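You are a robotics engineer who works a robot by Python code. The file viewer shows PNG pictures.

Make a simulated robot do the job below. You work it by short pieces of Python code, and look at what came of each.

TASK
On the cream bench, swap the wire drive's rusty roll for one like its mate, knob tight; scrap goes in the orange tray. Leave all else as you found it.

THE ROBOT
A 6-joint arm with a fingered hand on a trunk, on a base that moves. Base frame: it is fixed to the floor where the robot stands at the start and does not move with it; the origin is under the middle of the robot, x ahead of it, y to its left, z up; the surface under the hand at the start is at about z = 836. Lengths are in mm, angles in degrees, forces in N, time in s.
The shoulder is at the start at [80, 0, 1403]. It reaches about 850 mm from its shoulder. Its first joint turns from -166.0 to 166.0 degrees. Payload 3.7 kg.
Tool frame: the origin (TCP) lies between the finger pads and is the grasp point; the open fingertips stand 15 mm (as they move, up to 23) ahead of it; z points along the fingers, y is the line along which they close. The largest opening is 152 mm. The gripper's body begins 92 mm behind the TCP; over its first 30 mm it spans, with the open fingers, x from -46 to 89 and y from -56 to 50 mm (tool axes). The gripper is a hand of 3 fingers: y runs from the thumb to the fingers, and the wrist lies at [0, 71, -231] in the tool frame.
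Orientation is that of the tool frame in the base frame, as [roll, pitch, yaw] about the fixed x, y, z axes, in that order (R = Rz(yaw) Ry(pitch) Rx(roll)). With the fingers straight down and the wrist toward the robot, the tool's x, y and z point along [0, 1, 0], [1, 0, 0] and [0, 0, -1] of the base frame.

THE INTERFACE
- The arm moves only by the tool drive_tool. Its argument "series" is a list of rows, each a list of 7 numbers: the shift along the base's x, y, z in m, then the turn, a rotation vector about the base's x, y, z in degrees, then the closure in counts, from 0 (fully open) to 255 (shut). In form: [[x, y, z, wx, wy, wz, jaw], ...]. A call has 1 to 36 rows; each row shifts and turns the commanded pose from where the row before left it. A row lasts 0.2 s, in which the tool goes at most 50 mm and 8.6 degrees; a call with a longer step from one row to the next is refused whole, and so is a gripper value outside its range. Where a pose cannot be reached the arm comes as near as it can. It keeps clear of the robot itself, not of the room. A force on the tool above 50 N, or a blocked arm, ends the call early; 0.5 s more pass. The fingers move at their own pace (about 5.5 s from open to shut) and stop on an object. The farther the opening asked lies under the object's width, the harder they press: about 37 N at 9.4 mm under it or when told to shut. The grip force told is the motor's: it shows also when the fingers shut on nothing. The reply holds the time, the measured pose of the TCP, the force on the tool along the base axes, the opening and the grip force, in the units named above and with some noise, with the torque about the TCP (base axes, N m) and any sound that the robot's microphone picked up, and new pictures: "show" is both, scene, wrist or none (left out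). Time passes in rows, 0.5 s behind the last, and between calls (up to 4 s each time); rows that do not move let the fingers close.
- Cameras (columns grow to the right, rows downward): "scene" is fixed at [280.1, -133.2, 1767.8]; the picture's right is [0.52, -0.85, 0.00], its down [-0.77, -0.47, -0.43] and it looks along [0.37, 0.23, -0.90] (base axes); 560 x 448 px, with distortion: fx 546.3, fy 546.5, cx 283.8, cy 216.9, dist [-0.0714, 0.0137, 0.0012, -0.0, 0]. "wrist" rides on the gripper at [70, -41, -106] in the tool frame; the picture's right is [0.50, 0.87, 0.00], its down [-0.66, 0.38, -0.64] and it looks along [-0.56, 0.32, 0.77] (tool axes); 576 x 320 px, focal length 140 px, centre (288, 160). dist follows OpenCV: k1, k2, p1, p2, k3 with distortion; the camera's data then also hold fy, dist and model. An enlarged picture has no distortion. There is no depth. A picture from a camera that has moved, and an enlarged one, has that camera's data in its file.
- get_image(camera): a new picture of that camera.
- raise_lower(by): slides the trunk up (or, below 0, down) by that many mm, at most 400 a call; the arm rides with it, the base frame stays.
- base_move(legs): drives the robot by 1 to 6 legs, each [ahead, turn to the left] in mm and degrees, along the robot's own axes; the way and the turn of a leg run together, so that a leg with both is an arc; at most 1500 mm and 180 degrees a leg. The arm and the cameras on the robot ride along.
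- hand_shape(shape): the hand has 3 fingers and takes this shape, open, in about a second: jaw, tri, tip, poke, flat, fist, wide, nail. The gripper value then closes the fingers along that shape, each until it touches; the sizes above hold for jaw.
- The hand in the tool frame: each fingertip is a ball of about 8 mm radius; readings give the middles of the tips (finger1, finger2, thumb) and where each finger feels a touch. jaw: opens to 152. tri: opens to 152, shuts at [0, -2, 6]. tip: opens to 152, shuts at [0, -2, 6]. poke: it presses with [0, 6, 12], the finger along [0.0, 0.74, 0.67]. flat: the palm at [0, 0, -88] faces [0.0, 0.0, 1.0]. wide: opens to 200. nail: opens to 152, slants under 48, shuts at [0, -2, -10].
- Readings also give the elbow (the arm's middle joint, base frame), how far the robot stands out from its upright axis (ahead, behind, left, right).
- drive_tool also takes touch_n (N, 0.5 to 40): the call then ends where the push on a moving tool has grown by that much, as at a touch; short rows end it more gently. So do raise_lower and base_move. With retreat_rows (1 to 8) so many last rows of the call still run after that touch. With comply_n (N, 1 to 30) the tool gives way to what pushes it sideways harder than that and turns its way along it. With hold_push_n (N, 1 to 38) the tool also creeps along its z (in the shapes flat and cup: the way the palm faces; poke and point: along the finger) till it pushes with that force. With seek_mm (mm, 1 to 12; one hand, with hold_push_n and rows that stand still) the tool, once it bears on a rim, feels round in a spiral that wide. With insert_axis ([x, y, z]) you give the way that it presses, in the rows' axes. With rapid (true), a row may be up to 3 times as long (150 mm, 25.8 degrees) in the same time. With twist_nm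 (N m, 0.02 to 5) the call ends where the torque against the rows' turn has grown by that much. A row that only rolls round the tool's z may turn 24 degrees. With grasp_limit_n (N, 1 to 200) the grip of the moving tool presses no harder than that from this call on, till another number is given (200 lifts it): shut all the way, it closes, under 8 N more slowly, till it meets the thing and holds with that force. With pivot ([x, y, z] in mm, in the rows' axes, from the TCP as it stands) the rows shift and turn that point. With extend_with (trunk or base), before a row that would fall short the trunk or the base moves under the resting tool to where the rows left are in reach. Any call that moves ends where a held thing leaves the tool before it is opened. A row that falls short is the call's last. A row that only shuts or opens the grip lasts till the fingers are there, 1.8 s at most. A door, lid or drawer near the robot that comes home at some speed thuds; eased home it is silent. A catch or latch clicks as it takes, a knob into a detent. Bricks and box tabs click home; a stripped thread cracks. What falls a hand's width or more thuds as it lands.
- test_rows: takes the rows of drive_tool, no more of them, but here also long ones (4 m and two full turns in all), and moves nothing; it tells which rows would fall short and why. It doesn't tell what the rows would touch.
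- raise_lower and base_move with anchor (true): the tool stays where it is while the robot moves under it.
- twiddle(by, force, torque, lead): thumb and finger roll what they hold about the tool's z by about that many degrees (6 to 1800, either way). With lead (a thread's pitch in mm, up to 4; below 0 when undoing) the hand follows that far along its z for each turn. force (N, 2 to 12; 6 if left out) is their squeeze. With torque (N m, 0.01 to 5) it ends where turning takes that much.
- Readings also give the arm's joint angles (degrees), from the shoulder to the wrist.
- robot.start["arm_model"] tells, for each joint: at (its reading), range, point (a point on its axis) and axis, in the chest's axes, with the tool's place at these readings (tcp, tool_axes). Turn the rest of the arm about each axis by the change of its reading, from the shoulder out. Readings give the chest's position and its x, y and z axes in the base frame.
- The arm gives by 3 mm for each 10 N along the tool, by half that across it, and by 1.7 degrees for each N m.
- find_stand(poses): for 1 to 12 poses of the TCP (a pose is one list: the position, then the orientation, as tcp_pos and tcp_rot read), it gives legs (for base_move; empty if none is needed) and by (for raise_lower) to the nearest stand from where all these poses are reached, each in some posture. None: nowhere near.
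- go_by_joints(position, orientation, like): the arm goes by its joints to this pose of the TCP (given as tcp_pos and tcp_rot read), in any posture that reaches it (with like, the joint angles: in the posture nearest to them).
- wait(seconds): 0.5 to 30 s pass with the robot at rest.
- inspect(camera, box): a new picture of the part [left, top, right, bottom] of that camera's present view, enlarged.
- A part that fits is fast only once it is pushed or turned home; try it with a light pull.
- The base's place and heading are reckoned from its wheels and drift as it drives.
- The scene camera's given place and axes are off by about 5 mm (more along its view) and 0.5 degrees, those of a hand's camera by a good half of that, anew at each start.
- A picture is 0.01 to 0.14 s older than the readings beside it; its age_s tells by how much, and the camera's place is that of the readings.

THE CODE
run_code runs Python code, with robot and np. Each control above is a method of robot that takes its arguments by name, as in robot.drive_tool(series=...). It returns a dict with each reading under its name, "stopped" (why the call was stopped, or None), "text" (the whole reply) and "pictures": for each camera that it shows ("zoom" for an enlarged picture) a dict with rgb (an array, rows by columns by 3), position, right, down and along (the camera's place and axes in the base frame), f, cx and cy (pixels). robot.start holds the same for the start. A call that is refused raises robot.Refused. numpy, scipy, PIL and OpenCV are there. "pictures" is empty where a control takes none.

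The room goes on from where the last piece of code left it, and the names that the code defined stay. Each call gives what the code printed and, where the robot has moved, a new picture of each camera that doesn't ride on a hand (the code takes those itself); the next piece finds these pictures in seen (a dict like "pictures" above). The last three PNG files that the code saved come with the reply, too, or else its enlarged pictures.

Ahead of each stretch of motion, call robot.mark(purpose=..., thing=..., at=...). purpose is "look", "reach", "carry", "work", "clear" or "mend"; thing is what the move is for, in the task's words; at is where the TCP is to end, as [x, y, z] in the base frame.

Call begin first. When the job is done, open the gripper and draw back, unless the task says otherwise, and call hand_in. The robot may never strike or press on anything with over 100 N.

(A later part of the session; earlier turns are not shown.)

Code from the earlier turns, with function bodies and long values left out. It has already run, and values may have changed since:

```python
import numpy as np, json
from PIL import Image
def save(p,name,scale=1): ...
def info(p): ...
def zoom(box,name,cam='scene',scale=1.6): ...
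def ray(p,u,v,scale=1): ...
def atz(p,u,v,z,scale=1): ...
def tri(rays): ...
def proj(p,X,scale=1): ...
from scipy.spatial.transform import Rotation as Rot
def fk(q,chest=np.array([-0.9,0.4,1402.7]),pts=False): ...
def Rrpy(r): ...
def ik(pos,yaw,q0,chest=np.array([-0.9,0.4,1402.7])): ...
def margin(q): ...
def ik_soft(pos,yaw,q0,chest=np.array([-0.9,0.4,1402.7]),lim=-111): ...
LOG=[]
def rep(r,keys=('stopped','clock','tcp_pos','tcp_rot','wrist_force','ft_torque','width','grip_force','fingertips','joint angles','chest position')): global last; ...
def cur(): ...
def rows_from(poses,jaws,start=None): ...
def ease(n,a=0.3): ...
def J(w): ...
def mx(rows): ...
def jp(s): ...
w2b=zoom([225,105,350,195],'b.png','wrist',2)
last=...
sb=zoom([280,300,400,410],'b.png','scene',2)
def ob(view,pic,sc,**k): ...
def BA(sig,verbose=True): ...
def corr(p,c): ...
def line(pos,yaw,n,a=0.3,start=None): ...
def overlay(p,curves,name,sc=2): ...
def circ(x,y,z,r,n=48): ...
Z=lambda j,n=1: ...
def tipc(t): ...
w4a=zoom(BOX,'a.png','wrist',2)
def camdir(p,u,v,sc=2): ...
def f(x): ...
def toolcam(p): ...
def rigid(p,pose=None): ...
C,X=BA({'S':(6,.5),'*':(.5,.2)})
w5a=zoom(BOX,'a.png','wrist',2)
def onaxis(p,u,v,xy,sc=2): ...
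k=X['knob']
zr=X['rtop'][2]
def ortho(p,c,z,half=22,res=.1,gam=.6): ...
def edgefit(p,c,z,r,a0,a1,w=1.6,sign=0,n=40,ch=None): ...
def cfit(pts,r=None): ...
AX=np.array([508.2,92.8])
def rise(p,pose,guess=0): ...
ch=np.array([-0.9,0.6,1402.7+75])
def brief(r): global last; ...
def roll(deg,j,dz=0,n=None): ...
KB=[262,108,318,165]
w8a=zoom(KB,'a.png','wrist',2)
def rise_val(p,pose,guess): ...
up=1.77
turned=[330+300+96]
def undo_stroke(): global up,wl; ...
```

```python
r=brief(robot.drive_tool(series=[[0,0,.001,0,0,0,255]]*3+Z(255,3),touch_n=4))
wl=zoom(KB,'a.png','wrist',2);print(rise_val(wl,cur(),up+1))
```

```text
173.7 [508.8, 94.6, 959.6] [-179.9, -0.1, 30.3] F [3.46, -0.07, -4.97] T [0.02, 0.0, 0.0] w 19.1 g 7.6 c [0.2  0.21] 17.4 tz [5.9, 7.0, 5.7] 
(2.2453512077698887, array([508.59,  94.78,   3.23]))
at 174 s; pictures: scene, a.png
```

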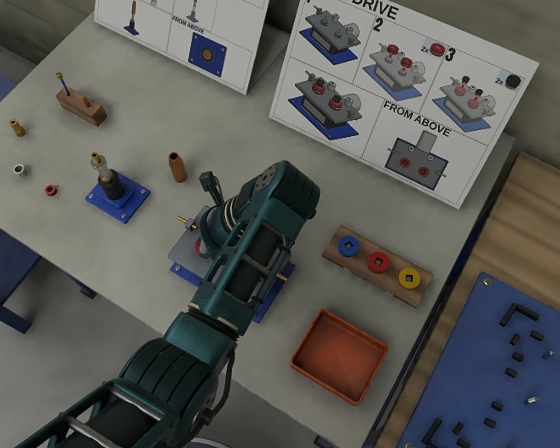

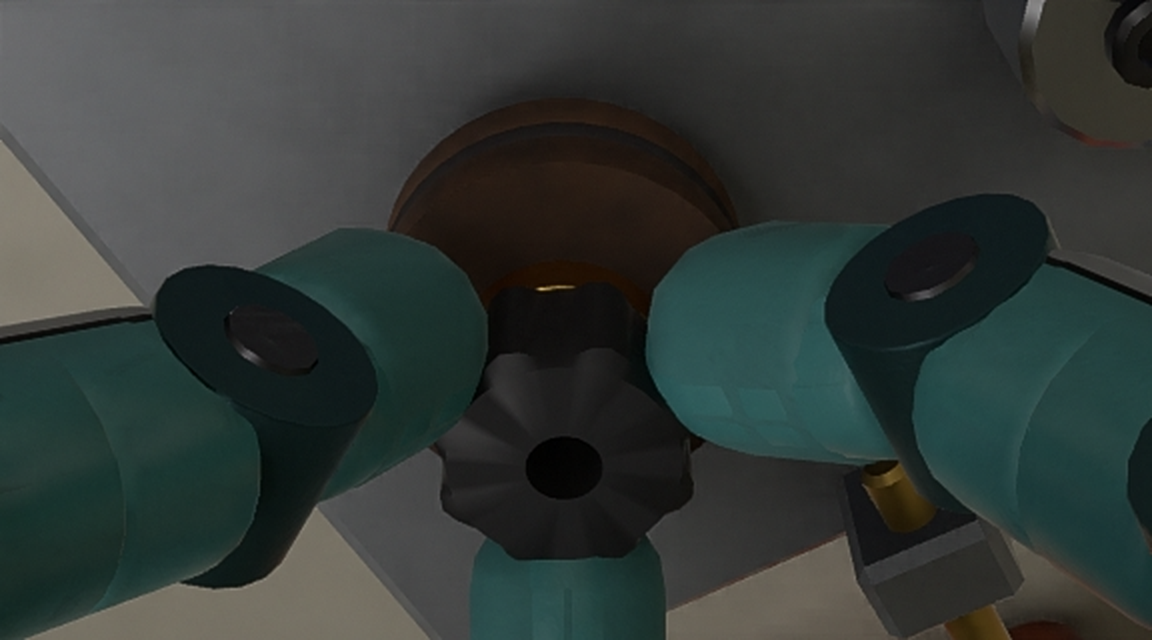

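```python
zc=962.8
def undo_stroke(pull=2.2):
    global up,wl,zc
    zt=956.0+up
    r=robot.drive_tool(series=Z(J(29))+roll(-96,J(29),dz=zt-zc)+Z(255,2),grasp_limit_n=8); brief(r);zc=zt
    if r['stopped']: return False
    r=brief(robot.drive_tool(series=roll(96,255,dz=pull)+Z(255,3)));zc+=pull
    wl=zoom(KB,'a.png','wrist',2);v,h=rise_val(wl,cur(),up+.3);turned.append(96);print('   rise',round(v,2),h,sum(turned))
    ok=(v-up)<.8 and not r['stopped'];up=v;return ok
for i in range(4):
    if not undo_stroke(): break
```

```text
178.6 [508.1, 93.2, 959.2] [-179.9, 0.0, -65.9] F [-0.06, -0.08, -0.22] T [-0.01, 0.0, -0.03] w 19.4 g 5.8 c [ 0.23 -0.57] 17.8 tz [5.9, 7.0, 6.5] 
181.4 [508.8, 92.3, 961.9] [180.0, -0.2, 30.0] F [0.41, -0.08, -0.39] T [0.03, -0.01, 0.03] w 18.7 g 5.9 c [ 0.23 -0.57] 17.8 tz [5.9, 7.0, 6.5] 
   rise 4.37 [507.55  91.39   3.34] 1110
at 181 s; pictures: scene, a.png
```

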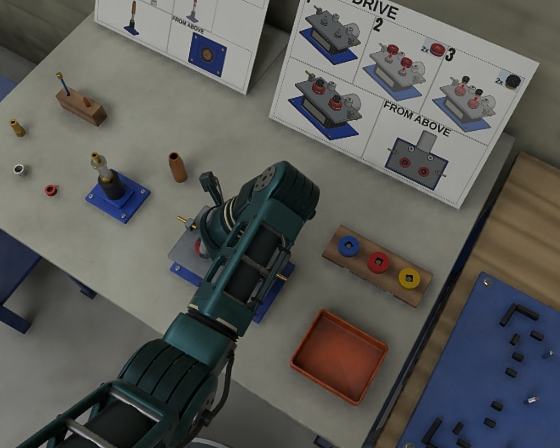

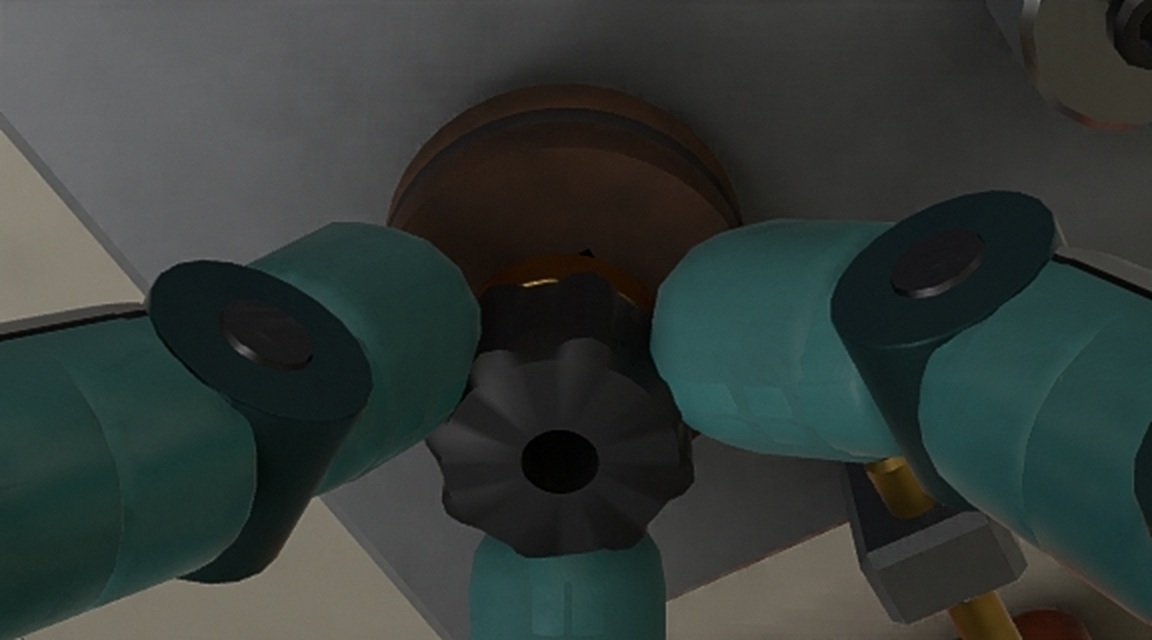

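```python
for dz in (-20,-40,-60):
  ch=np.array([-0.9,0.4,1402.7+dz]);print('trunk',dz)
  for name,pos in [('roll',[508,93,937]),('rollup',[508,93,985]),('spare',[660,-89,874]),('tray',[480,-110,868]),('trayup',[480,-110,940]),('park',[586,-40,868])]:
    out=[]
    for yaw in range(-15,-86,-10):
        q,e=ik(np.array(pos),yaw,[0,40,0,60,30,-80,130],ch);out.append(f"{yaw}:{margin(q):.0f}(e{q[3]:.0f})" if e<1 else f"{yaw}:x")
    print(name,' '.join(out))
robot.mark(purpose='carry',thing='knob, to a free place on the bench',at=[586,-40,869])
r=brief(robot.drive_tool(series=[[0,0,.004,0,0,0,255]]*5,touch_n=4))
w9a=zoom(KB,'a.png','wrist',2);pose9=cur()
```

```text
trunk -20
roll -15:15(e95) -25:20(e97) -35:24(e100) -45:25(e102) -55:15(e104) -65:5(e105) -75:-5(e105) -85:-15(e105)
rollup -15:8(e100) -25:13(e103) -35:16(e106) -45:20(e108) -55:12(e110) -65:4(e111) -75:-5(e111) -85:-14(e111)
spare -15:x -25:x -35:x -45:x -55:16(e18) -65:30(e32) -75:28(e38) -85:13(e42)
tray -15:9(e80) -25:15(e84) -35:20(e87) -45:26(e90) -55:31(e93) -65:36(e95) -75:28(e97) -85:17(e98)
trayup -15:-1(e92) -25:4(e95) -35:9(e98) -45:14(e101) -55:19(e104) -65:23(e106) -75:22(e108) -85:12(e110)
park -15:27(e51) -25:32(e57) -35:36(e62) -45:41(e66) -55:41(e69) -65:29(e72) -75:17(e74) -85:5(e75)
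trunk -40
roll -15:12(e97) -25:17(e100) -35:21(e103) -45:23(e105) -55:14(e106) -65:5(e107) -75:-5(e108) -85:-15(e108)
rollup -15:6(e102) -25:10(e105) -35:13(e108) -45:16(e110) -55:11(e112) -65:3(e113) -75:-6(e113) -85:-14(e113)
spare -15:x -25:x -35:x -45:16(e18) -55:32(e34) -65:39(e41) -75:26(e45) -85:12(e48)
tray -15:6(e84) -25:12(e87) -35:17(e91) -45:22(e94) -55:28(e96) -65:32(e99) -75:26(e100) -85:15(e102)
trayup -15:-4(e95) -25:1(e98) -35:6(e101) -45:11(e104) -55:16(e107) -65:19(e109) -75:20(e111) -85:11(e112)
park -15:23(e56) -25:28(e62) -35:33(e66) -45:37(e70) -55:38(e73) -65:28(e76) -75:16(e78) -85:4(e79)
trunk -60
roll -15:10(e100) -25:14(e102) -35:18(e105) -45:21(e107) -55:13(e109) -65:4(e110) -75:-5(e110) -85:-15(e110)
rollup -15:3(e104) -25:7(e107) -35:10(e110) -45:13(e112) -55:10(e113) -65:2(e114) -75:-6(e115) -85:-14(e115)
spare -15:x -25:x -35:x -45:31(e33) -55:40(e42) -65:36(e47) -75:24(e51) -85:11(e53)
tray -15:3(e87) -25:9(e91) -35:14(e94) -45:19(e97) -55:24(e99) -65:29(e102) -75:24(e104) -85:14(e105)
trayup -15:-6(e97) -25:-1(e100) -35:3(e103) -45:8(e106) -55:12(e109) -65:16(e111) -75:19(e113) -85:10(e115)
park -15:20(e61) -25:25(e66) -35:29(e70) -45:34(e74) -55:36(e77) -65:26(e80) -75:15(e81) -85:3(e82)
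182.9 [508.0, 92.1, 982.0] [180.0, -0.2, 30.0] F [-0.3, 0.3, 0.0] T [-0.01, 0.02, -0.01] w 18.2 g 5.8 c [ 0.23 -0.57] 17.8 tz [5.9, 7.0, 6.5]
at 183 s; pictures: scene, a.png
```

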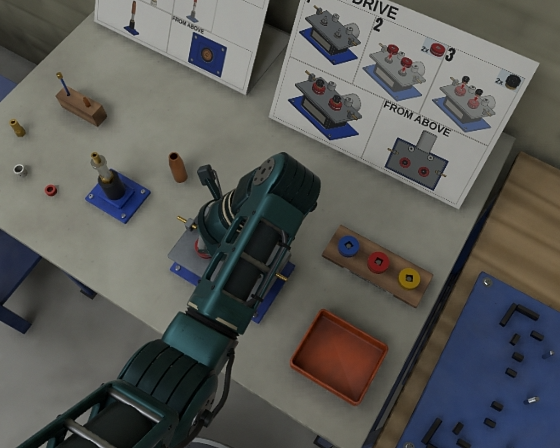

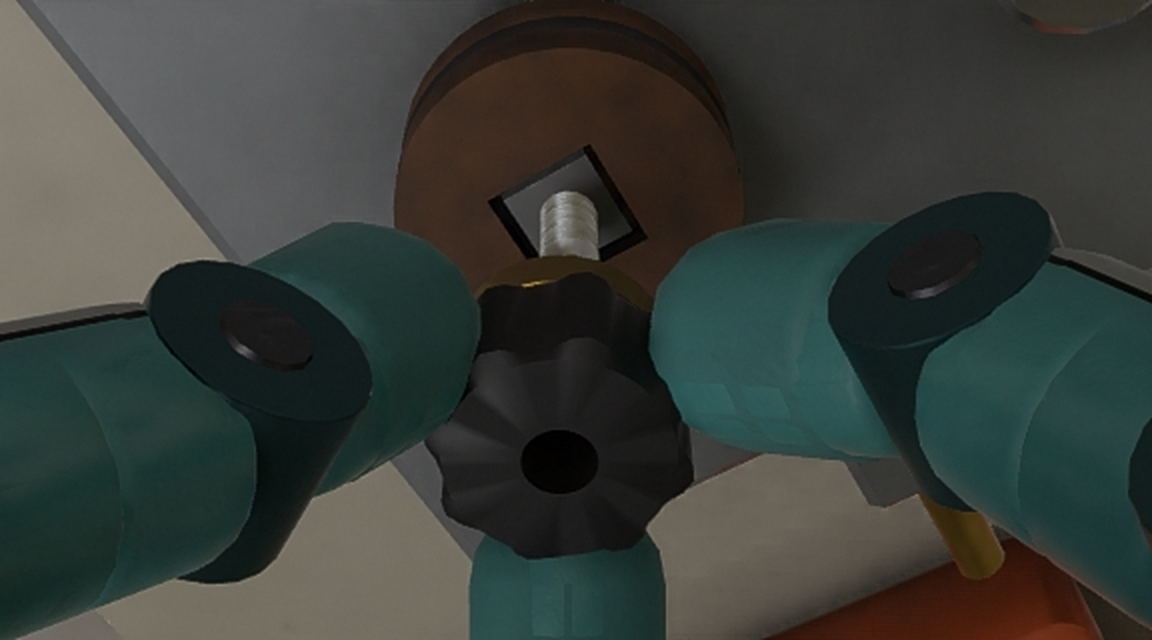

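```python
p=rigid(w9a,pose9);P=np.array([atz(p,*c,zr,2) for c in [(487,200),(590,145),(648,237)]]);print(P,(P[0]+P[2])/2,[(np.linalg.norm(P[i]-P[i-1]).round(2),np.degrees(np.arctan2(*(P[i]-P[i-1])[[1,0]])).round(1)) for i in (1,2)])
rows=rows_from(line([586,-40,993],-45,13,.25),255);print(mx(rows));t=robot.test_rows(series=rows);print(t['text'])
if 'every row' in t['text']:
    brief(robot.drive_tool(series=rows))
    w10=robot.get_image(camera='wrist')['pictures']['wrist'];pose10=cur();save(w10,'a.png',2)
    s10=zoom([222,250,262,286],'b.png','scene',2)
```

```text
[[502.43  98.68 937.86]
 [514.75  98.52 937.86]
 [515.01  86.41 937.86]] [508.72  92.54 937.86] [(np.float64(12.32), np.float64(-0.8)), (np.float64(12.11), np.float64(-88.8))]
(np.float64(15.7), np.float64(7.7))
every row is in reach
fingertips at the last pose, as now bent (base frame): [[590.0, -56.0, 987.0], [569.0, -35.0, 987.0], [599.0, -27.0, 987.0]]
186.0 [585.9, -41.8, 992.2] [179.9, 0.3, -44.9] F [0.4, 0.0, 0.8] T [0.0, 0.0, -0.01] w 19.1 g 5.5 c [ 0.23 -0.57] 17.8 tz [5.9, 7.0, 6.5]
at 186 s; pictures: scene, a.png, b.png
```

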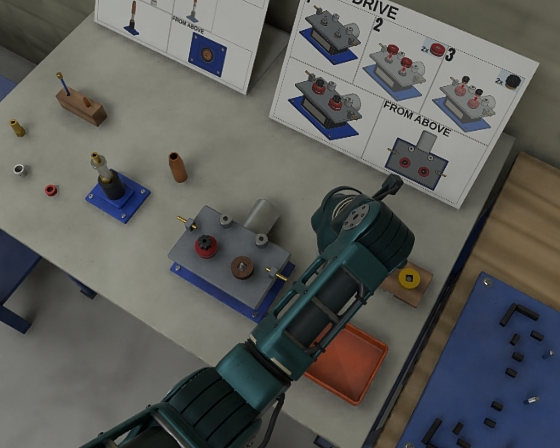

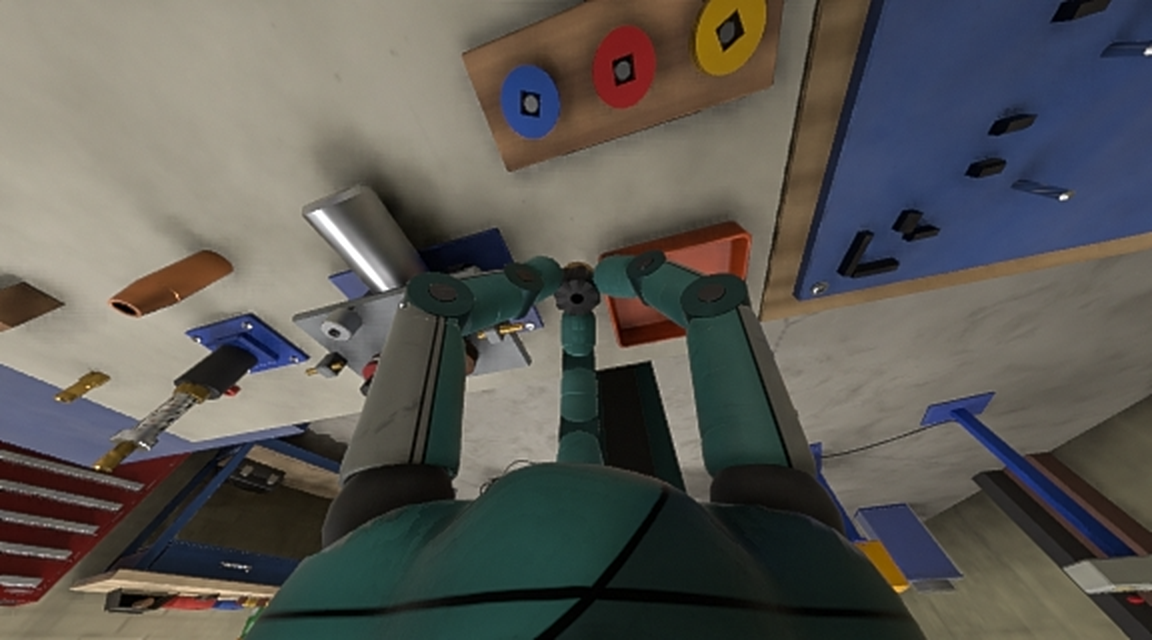

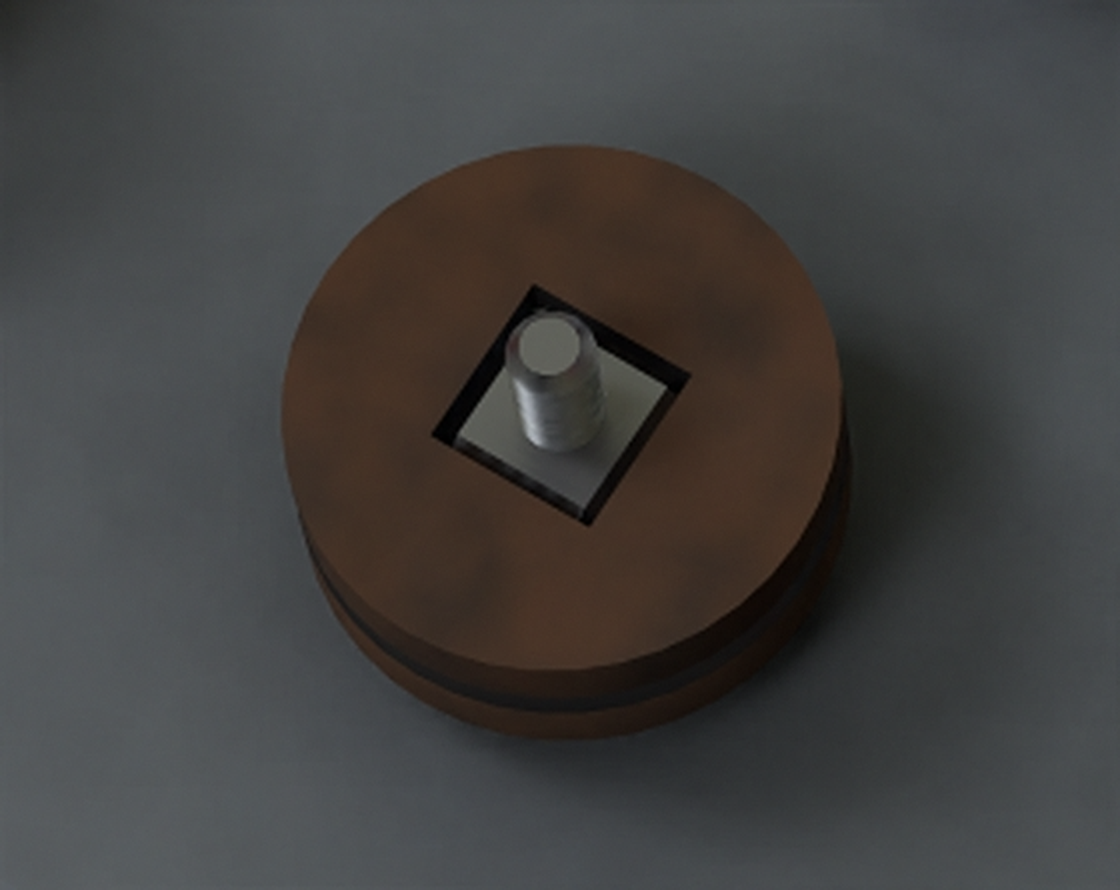

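```python
p=rigid(w10,pose10);print([atz(p,*c,861,2) for c in [(508,171),(772,87)]],atz(corr(sb,C['S']),412,70,872,2))
w10a=zoom([240,0,390,85],'b.png','wrist',2)
brief(robot.raise_lower(by=-110))
print(last['chest position'])
r=brief(robot.drive_tool(series=[[0,0,-.003,0,0,0,255]]*2+[[0,0,-.001,0,0,0,255]]*12,touch_n=2))
w11=zoom(KB,'a.png','wrist',2);pose11=cur()
```

```text
[array([626.48,   3.44, 861.  ]), array([ 627.02, -184.26,  861.  ])] [534.61 -46.7  872.  ]
187.9 [586.1, -40.1, 882.8] [-180.0, 0.2, -44.9] F [-1.0, -0.1, -0.5] T [-0.01, 0.02, 0.0] w 20.8 g 5.8 c [ 0.67 -0.33] 18.1 tz [5.9, 7.0, 6.5] 
[-0.0, 1.3, 1366.7]
191.1 [584.3, -40.0, 869.8] [-180.0, 0.2, -44.8] F [0.5, -1.5, 0.3] T [0.0, 0.01, -0.03] w 20.0 g 6.4 c [ 0.01 -0.69] 17.7 tz [5.9, 7.0, 6.5] ["stopped in row 14: the force on the tool changed by as much as was asked; the commanded pose now lies on the row's line, as far along as the tool got"]
at 191 s; pictures: scene, b.png, a.png
```

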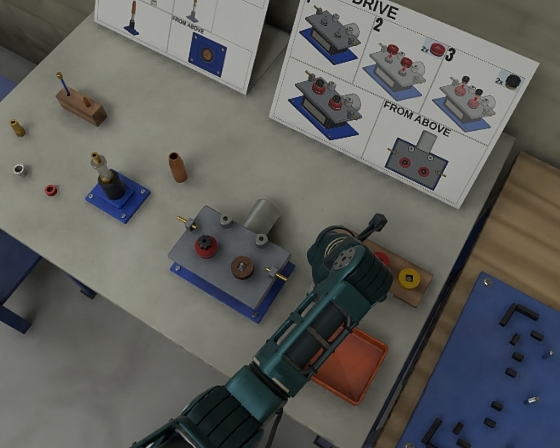

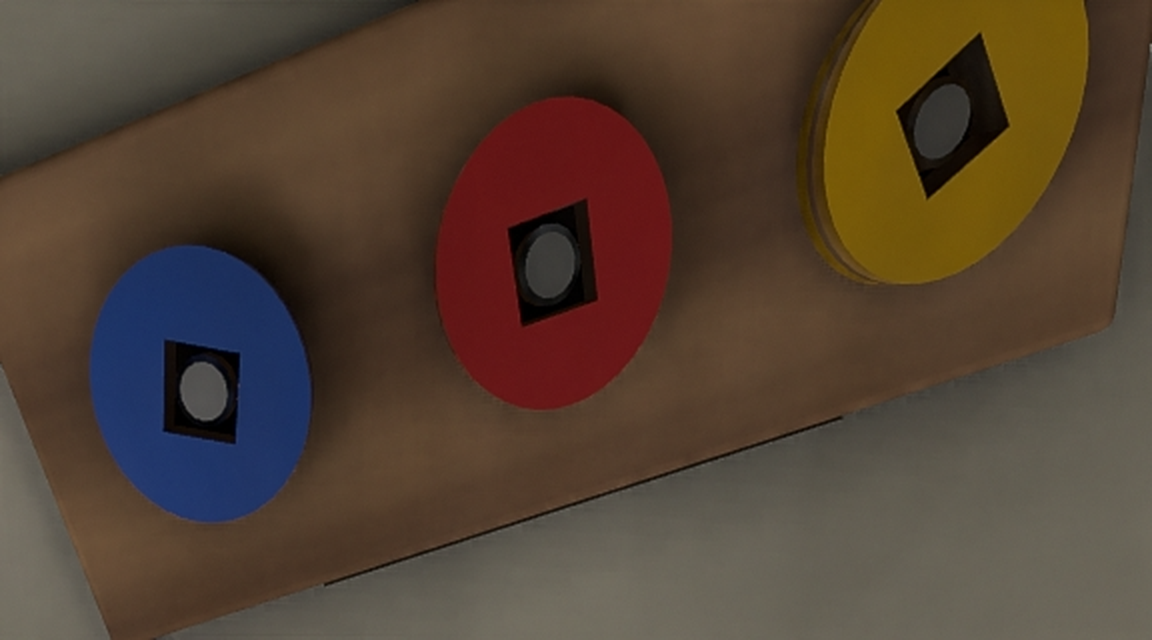

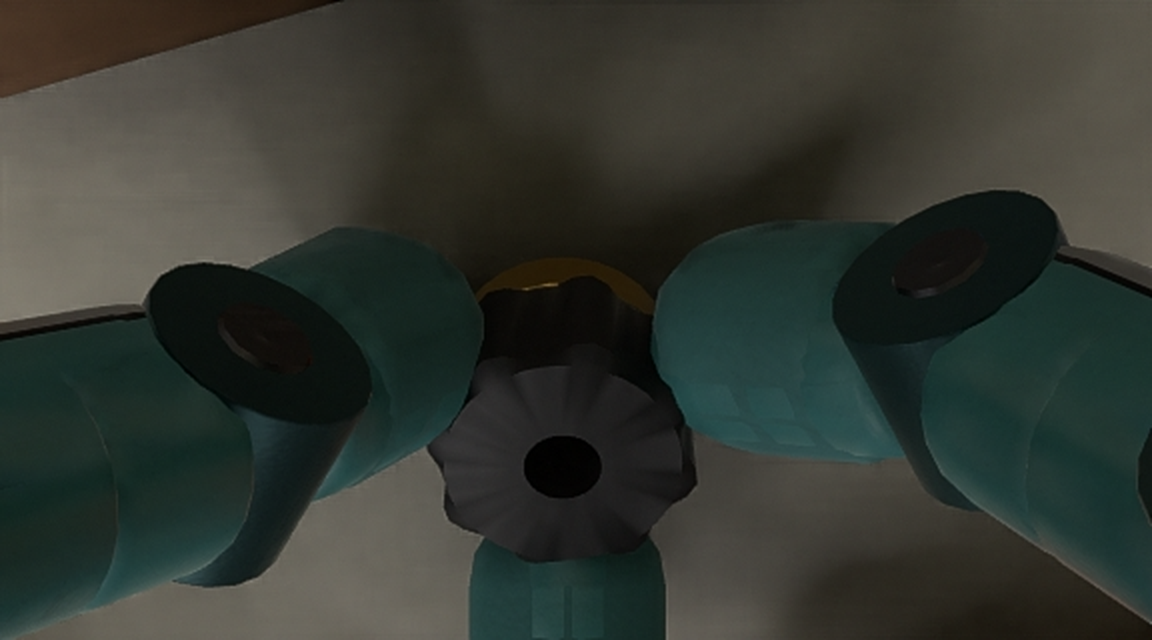

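```python
def bez(ctrl,yaw,n,a=.25,rot=(0.1,0.9)):
    p,R=cur();Cc=np.array([p]+[np.array(c,float) for c in ctrl]);from scipy.special import comb
    m=len(Cc)-1;t=np.linspace(0,1,400);B=sum(comb(m,i)*((1-t)**(m-i)*t**i)[:,None]*Cc[i] for i in range(m+1))
    L=np.r_[0,np.cumsum(np.linalg.norm(np.diff(B,axis=0),axis=1))];L/=L[-1]
    rv=Rot.from_matrix(Rrpy([180,0,yaw])@R.T).as_rotvec()
    return [(np.array([np.interp(s,L,B[:,i]) for i in range(3)]),Rot.from_rotvec(rv*np.clip((s-rot[0])/(rot[1]-rot[0]),0,1)).as_matrix()@R) for s in ease(n,a)]
PARK=cur()[0].copy()
robot.mark(purpose='clear',thing='knob',at=[float(x) for x in PARK])
brief(robot.drive_tool(series=Z(J(34))))
robot.mark(purpose='reach',thing='rusty roll',at=[508.5,92.8,938])
rows=rows_from(bez([PARK+[0,0,165],[508.5,92.8,1025],[508.5,92.8,966]],-57,16),J(46));print(mx(rows));t=robot.test_rows(series=rows);print(t['text'])
if 'every row' in t['text']:
    brief(robot.drive_tool(series=rows))
    w12=zoom([245,95,335,175],'a.png','wrist',2);pose12=cur()
    s12=zoom([305,260,355,305],'b.png','scene',1.5)
```

```text
192.3 [583.4, -40.5, 869.4] [179.9, 0.2, -44.9] F [-0.08, 0.06, 0.3] T [-0.02, 0.0, 0.03] w 33.3 g 0.0 c [ 0.75 -0.65] 25.1 tz [5.7, 6.0, 6.3] 
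(np.float64(21.8), np.float64(1.3))
every row is in reach
fingertips at the last pose, as now bent (base frame): [[511.0, 68.0, 959.0], [489.0, 104.0, 959.0], [531.0, 107.0, 959.0]]
196.0 [509.1, 93.0, 964.5] [-179.8, -0.1, -56.7] F [0.3, 0.0, 0.1] T [-0.01, 0.0, 0.01] w 46.1 g 0.0 c [ 0.38 -0.05] 31.3 tz [5.9, 6.3, 6.4]
at 196 s; pictures: scene, a.png, b.png
```

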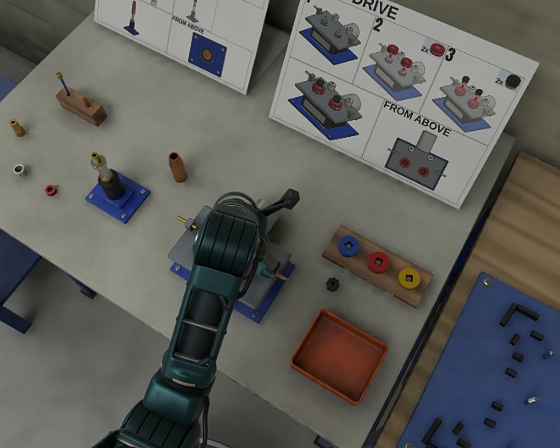

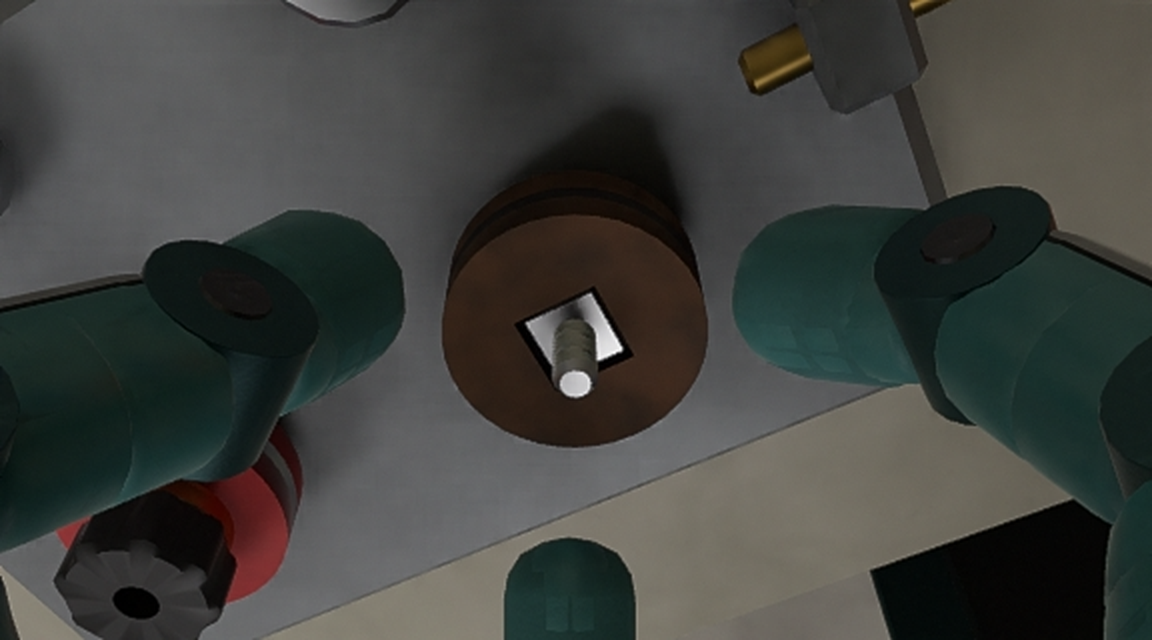

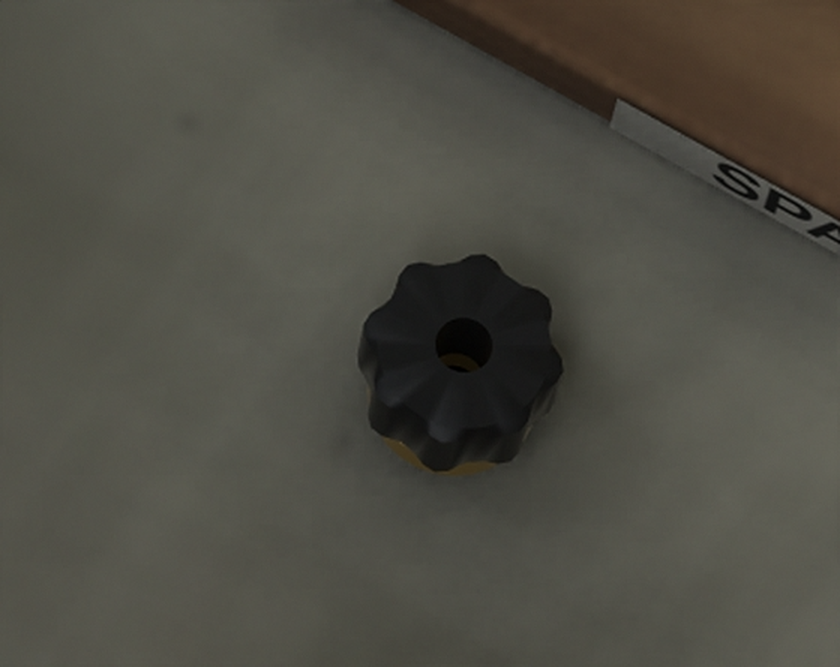

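```python
p=rigid(w12,pose12);P=np.array([atz(p,*c,zr,2) for c in [(514,324),(595,286),(634,356)]]);print((P[0]+P[2])/2,[(np.linalg.norm(P[i]-P[i-1]).round(2),np.degrees(np.arctan2(*(P[i]-P[i-1])[[1,0]])).round(1)) for i in (1,2)])
c12=cfit(edgefit(p,AX,zr,18.3,40,270,2,-1,ch=[1,0,-1]));print(c12,onaxis(p,575,383,c12[:2]))
print('parked knob',atz(corr(s12,C['S']),464,345,869.7,1.5))
r=brief(robot.drive_tool(series=rows_from(line([508.4,92.8,938.0],-57,6),J(44)),touch_n=5))
w13=zoom([245,110,335,190],'a.png','wrist',2);pose13=cur()
c13=cfit(edgefit(rigid(w13),AX,zr,18.3,60,240,2,-1,ch=[1,0,-1]),c12[2]);print(c13)
```

```text
[506.41  93.52 937.86] [(np.float64(12.4), np.float64(-89.3)), (np.float64(12.18), np.float64(-179.3))]
[506.79  93.4   18.38] [506.77  93.35 949.46]
parked knob [584.61 -40.03 869.7 ]
197.6 [509.8, 93.9, 938.8] [-180.0, -0.2, -57.4] F [0.3, 0.5, 0.4] T [0.01, -0.02, 0.02] w 44.0 g 0.0 c [ 0.1  -0.13] 30.6 tz [6.3, 5.7, 6.0] 
[507.6   94.48   0.  ]
at 198 s; pictures: scene, a.png
```

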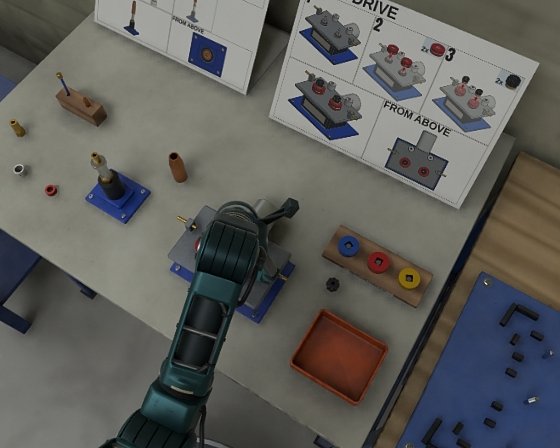

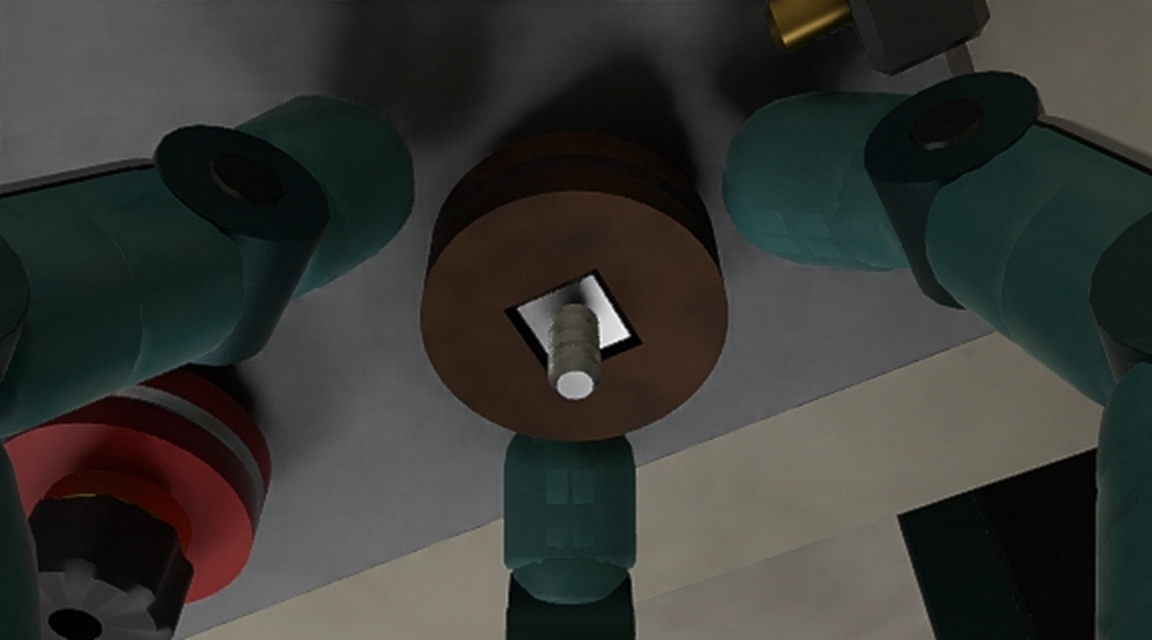

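```python
r=brief(robot.drive_tool(series=[[-.0017,.0003,-.0003,0,0,0,J(44)]]+Z(255,3),grasp_limit_n=12));print(r['fingertips'],r.get('touch'))
RB=[245,110,335,190]
w14=zoom(RB,'a.png','wrist',2);pose14=cur();tips14=r['fingertips']
c14=cfit(edgefit(rigid(w14),AX,zr,18.3,60,240,2,-1,ch=[1,0,-1]));print(c14)
```

```text
199.0 [508.6, 93.2, 937.3] [-180.0, -0.2, -57.4] F [0.15, -0.01, -0.16] T [0.04, 0.0, 0.03] w 33.5 g 12.3 c [-0.45 -0.42] 23.8 tz [6.0, 6.7, 6.5] 
[[19.9, 11.9, 6.0], [-21.1, 11.4, 6.7], [0.1, -24.2, 6.5]] [[15.0, 8.9, 6.0], [-16.5, 9.2, 6.0], [-0.7, -19.2, 6.1]]
[507.66  94.03  18.31]
at 199 s; pictures: scene, a.png
```

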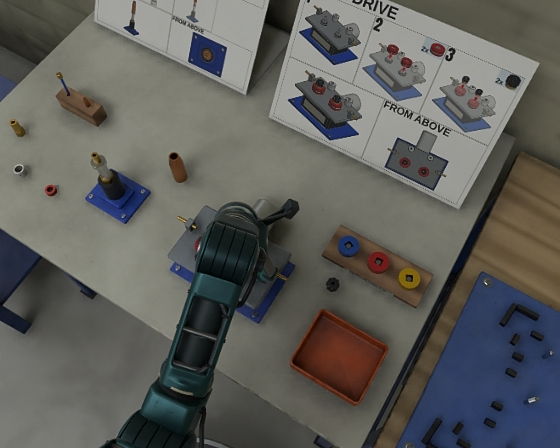

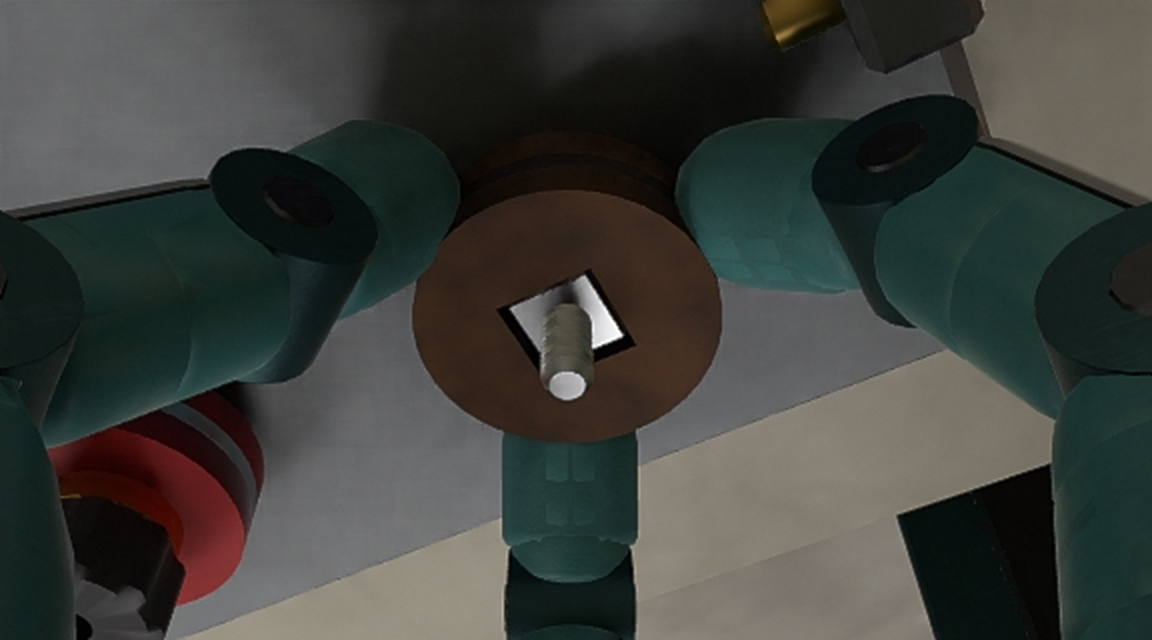

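```python
TR=atz(corr(sb,C['S']),551,452,872,2);print(TR)
robot.mark(purpose='carry',thing='rusty roll, to the orange tray',at=[482,-108,869])
r=brief(robot.drive_tool(series=[[0,0,.004,0,0,0,255]]*9,touch_n=8))
w15=zoom([245,90,335,170],'a.png','wrist',2);pose15=cur()
```

```text
[ 480.1  -111.09  872.  ]
201.2 [507.2, 91.7, 973.8] [-179.9, -0.2, -57.4] F [0.2, -0.2, -0.9] T [0.04, -0.01, 0.02] w 33.5 g 11.6 c [-0.45 -0.42] 23.8 tz [6.0, 6.7, 6.5]
at 201 s; pictures: scene, a.png
```

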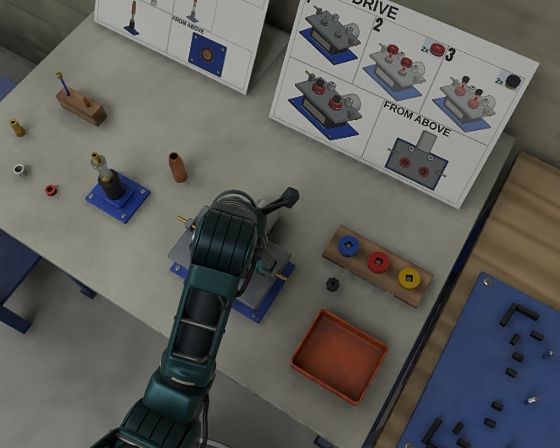

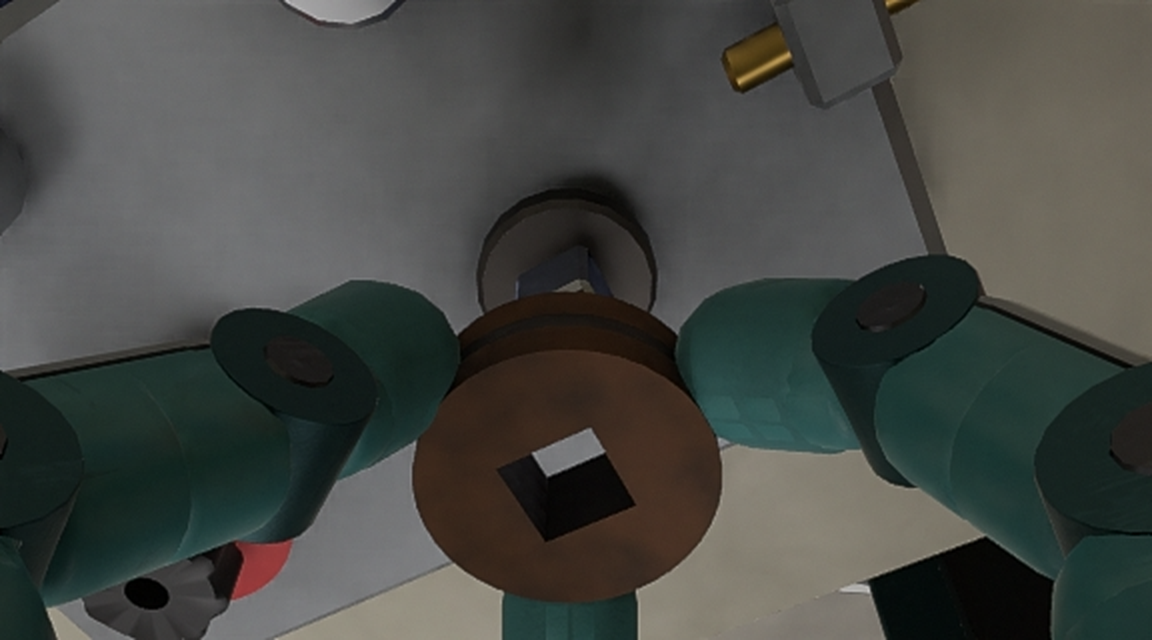

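```python
rows=rows_from(bez([[500,20,990],[481,-110,1000],[481,-110,877]],-57,14),255);print(mx(rows));t=robot.test_rows(series=rows);print(t['text'])
if 'every row' in t['text']:
    brief(robot.drive_tool(series=rows))
    r=brief(robot.drive_tool(series=[[0,0,-.002,0,0,0,255]]*8,touch_n=2.5))
    zoom([200,70,380,220],'a.png','wrist',2)
    s16=zoom([222,250,262,286],'b.png','scene',2)
```

```text
(np.float64(25.2), np.float64(0.1))
every row is in reach
fingertips at the last pose, as now bent (base frame): [[483.0, -132.0, 871.0], [460.0, -97.0, 871.0], [502.0, -95.0, 871.0]]
204.4 [481.4, -107.9, 876.0] [179.7, 0.1, -57.0] F [0.4, -0.1, -0.9] T [0.01, 0.02, 0.01] w 33.5 g 12.0 c [-0.45 -0.42] 23.8 tz [6.0, 6.7, 6.5] 
206.1 [481.0, -107.5, 869.5] [179.7, 0.1, -57.0] F [-0.1, 0.0, 0.3] T [0.01, -0.04, 0.03] w 34.1 g 12.3 c [-0.45 -0.42] 23.8 tz [6.0, 6.7, 6.5] ["stopped in row 6: the force on the tool changed by as much as was asked; the commanded pose now lies on the row's line, as far along as the tool got"]
at 206 s; pictures: scene, a.png, b.png
```

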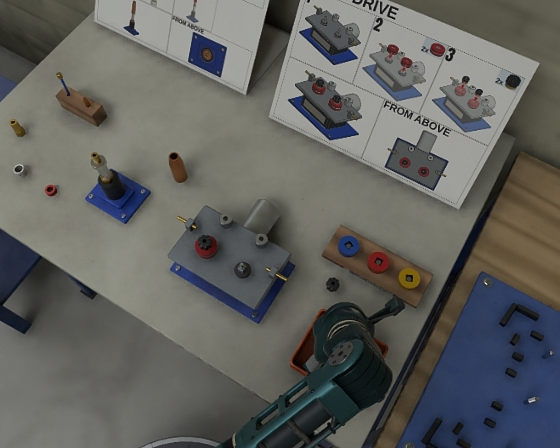

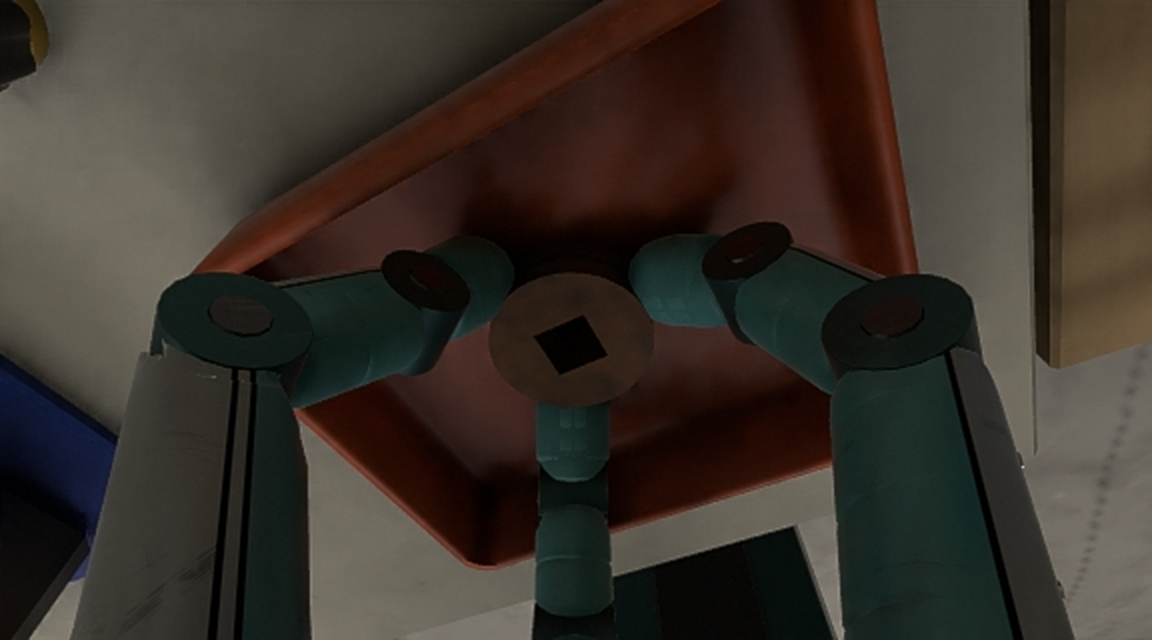

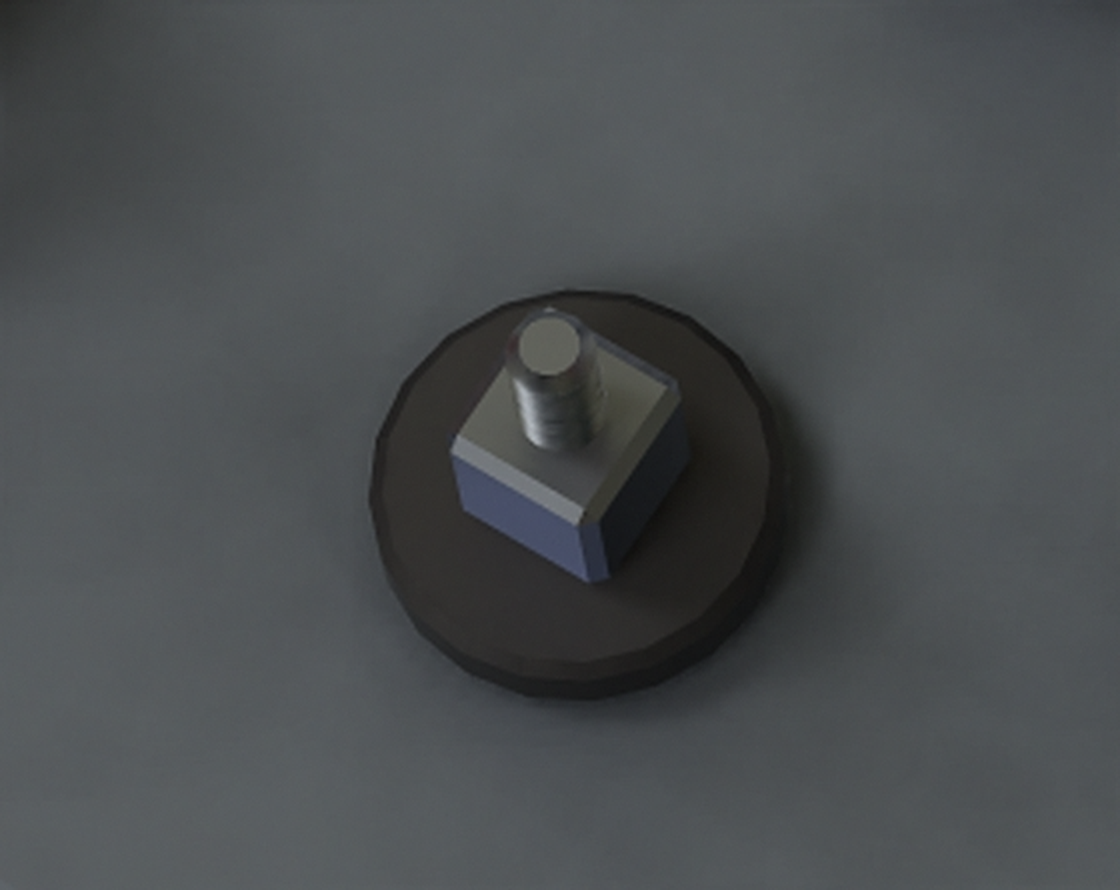

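```python
def onplane(p,u,v,n,d0,sc=2):
    o,d=ray(toolcam(p),u,v,sc);return o+d*(d0-o@n)/(d@n)
er=np.array([.866,.5,0]);el=np.array([.5,-.866,0])
for nm,p,pts in (('closed24',w14,[(888,146),(815,175),(975,112),(850,228),(925,95)]),('open30.6',w13,[(945,120),(866,160),(1036,90)]),('open31',w2b,[(930,140),(1160,270)]),('19',w5a,[(815,218),(1058,323)]),('16',w4a,[(793,229),(1025,332),(916,370),(1148,305)])):
    print(nm,[(round(x@er,1),round(x[2],1)) for x in [onplane(p,u,v,el,10) for u,v in pts]])
p=rigid(w10a,pose10);P=np.array([atz(p,*c,875,2) for c in [(507,228),(586,198),(597,299),(521,327)]]);print(P.mean(0),[(np.linalg.norm(P[i]-P[i-1]).round(2),np.degrees(np.arctan2(*(P[i]-P[i-1])[[1,0]])).round(1)) for i in range(4)])
print(atz(p,202,392,875,2),atz(p,952,117,875,2))
sf=zoom([310,295,410,385],'a.png','scene',1.5)
```

```text
closed24 [(np.float64(39.9), np.float64(-13.4)), (np.float64(32.8), np.float64(-12.4)), (np.float64(47.7), np.float64(-14.7)), (np.float64(34.1), np.float64(-23.2)), (np.float64(44.8), np.float64(-7.9))]
open30.6 [(np.float64(45.2), np.float64(-13.7)), (np.float64(37.6), np.float64(-14.0)), (np.float64(52.8), np.float64(-15.8))]
open31 [(np.float64(46.0), np.float64(-13.9)), (np.float64(55.0), np.float64(-45.4))]
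19 [(np.float64(35.7), np.float64(-13.2)), (np.float64(49.5), np.float64(-43.6))]
16 [(np.float64(33.2), np.float64(-13.2)), (np.float64(47.1), np.float64(-43.1)), (np.float64(38.5), np.float64(-42.3)), (np.float64(55.3), np.float64(-45.6))]
[660.47 -90.23 875.  ] [(np.float64(12.39), np.float64(0.1)), (np.float64(12.43), np.float64(-89.3)), (np.float64(12.33), np.float64(-179.6)), (np.float64(12.5), np.float64(91.0))]
[660.   -30.36 875.  ] [ 661.14 -150.38  875.  ]
at 206 s; pictures: a.png
```

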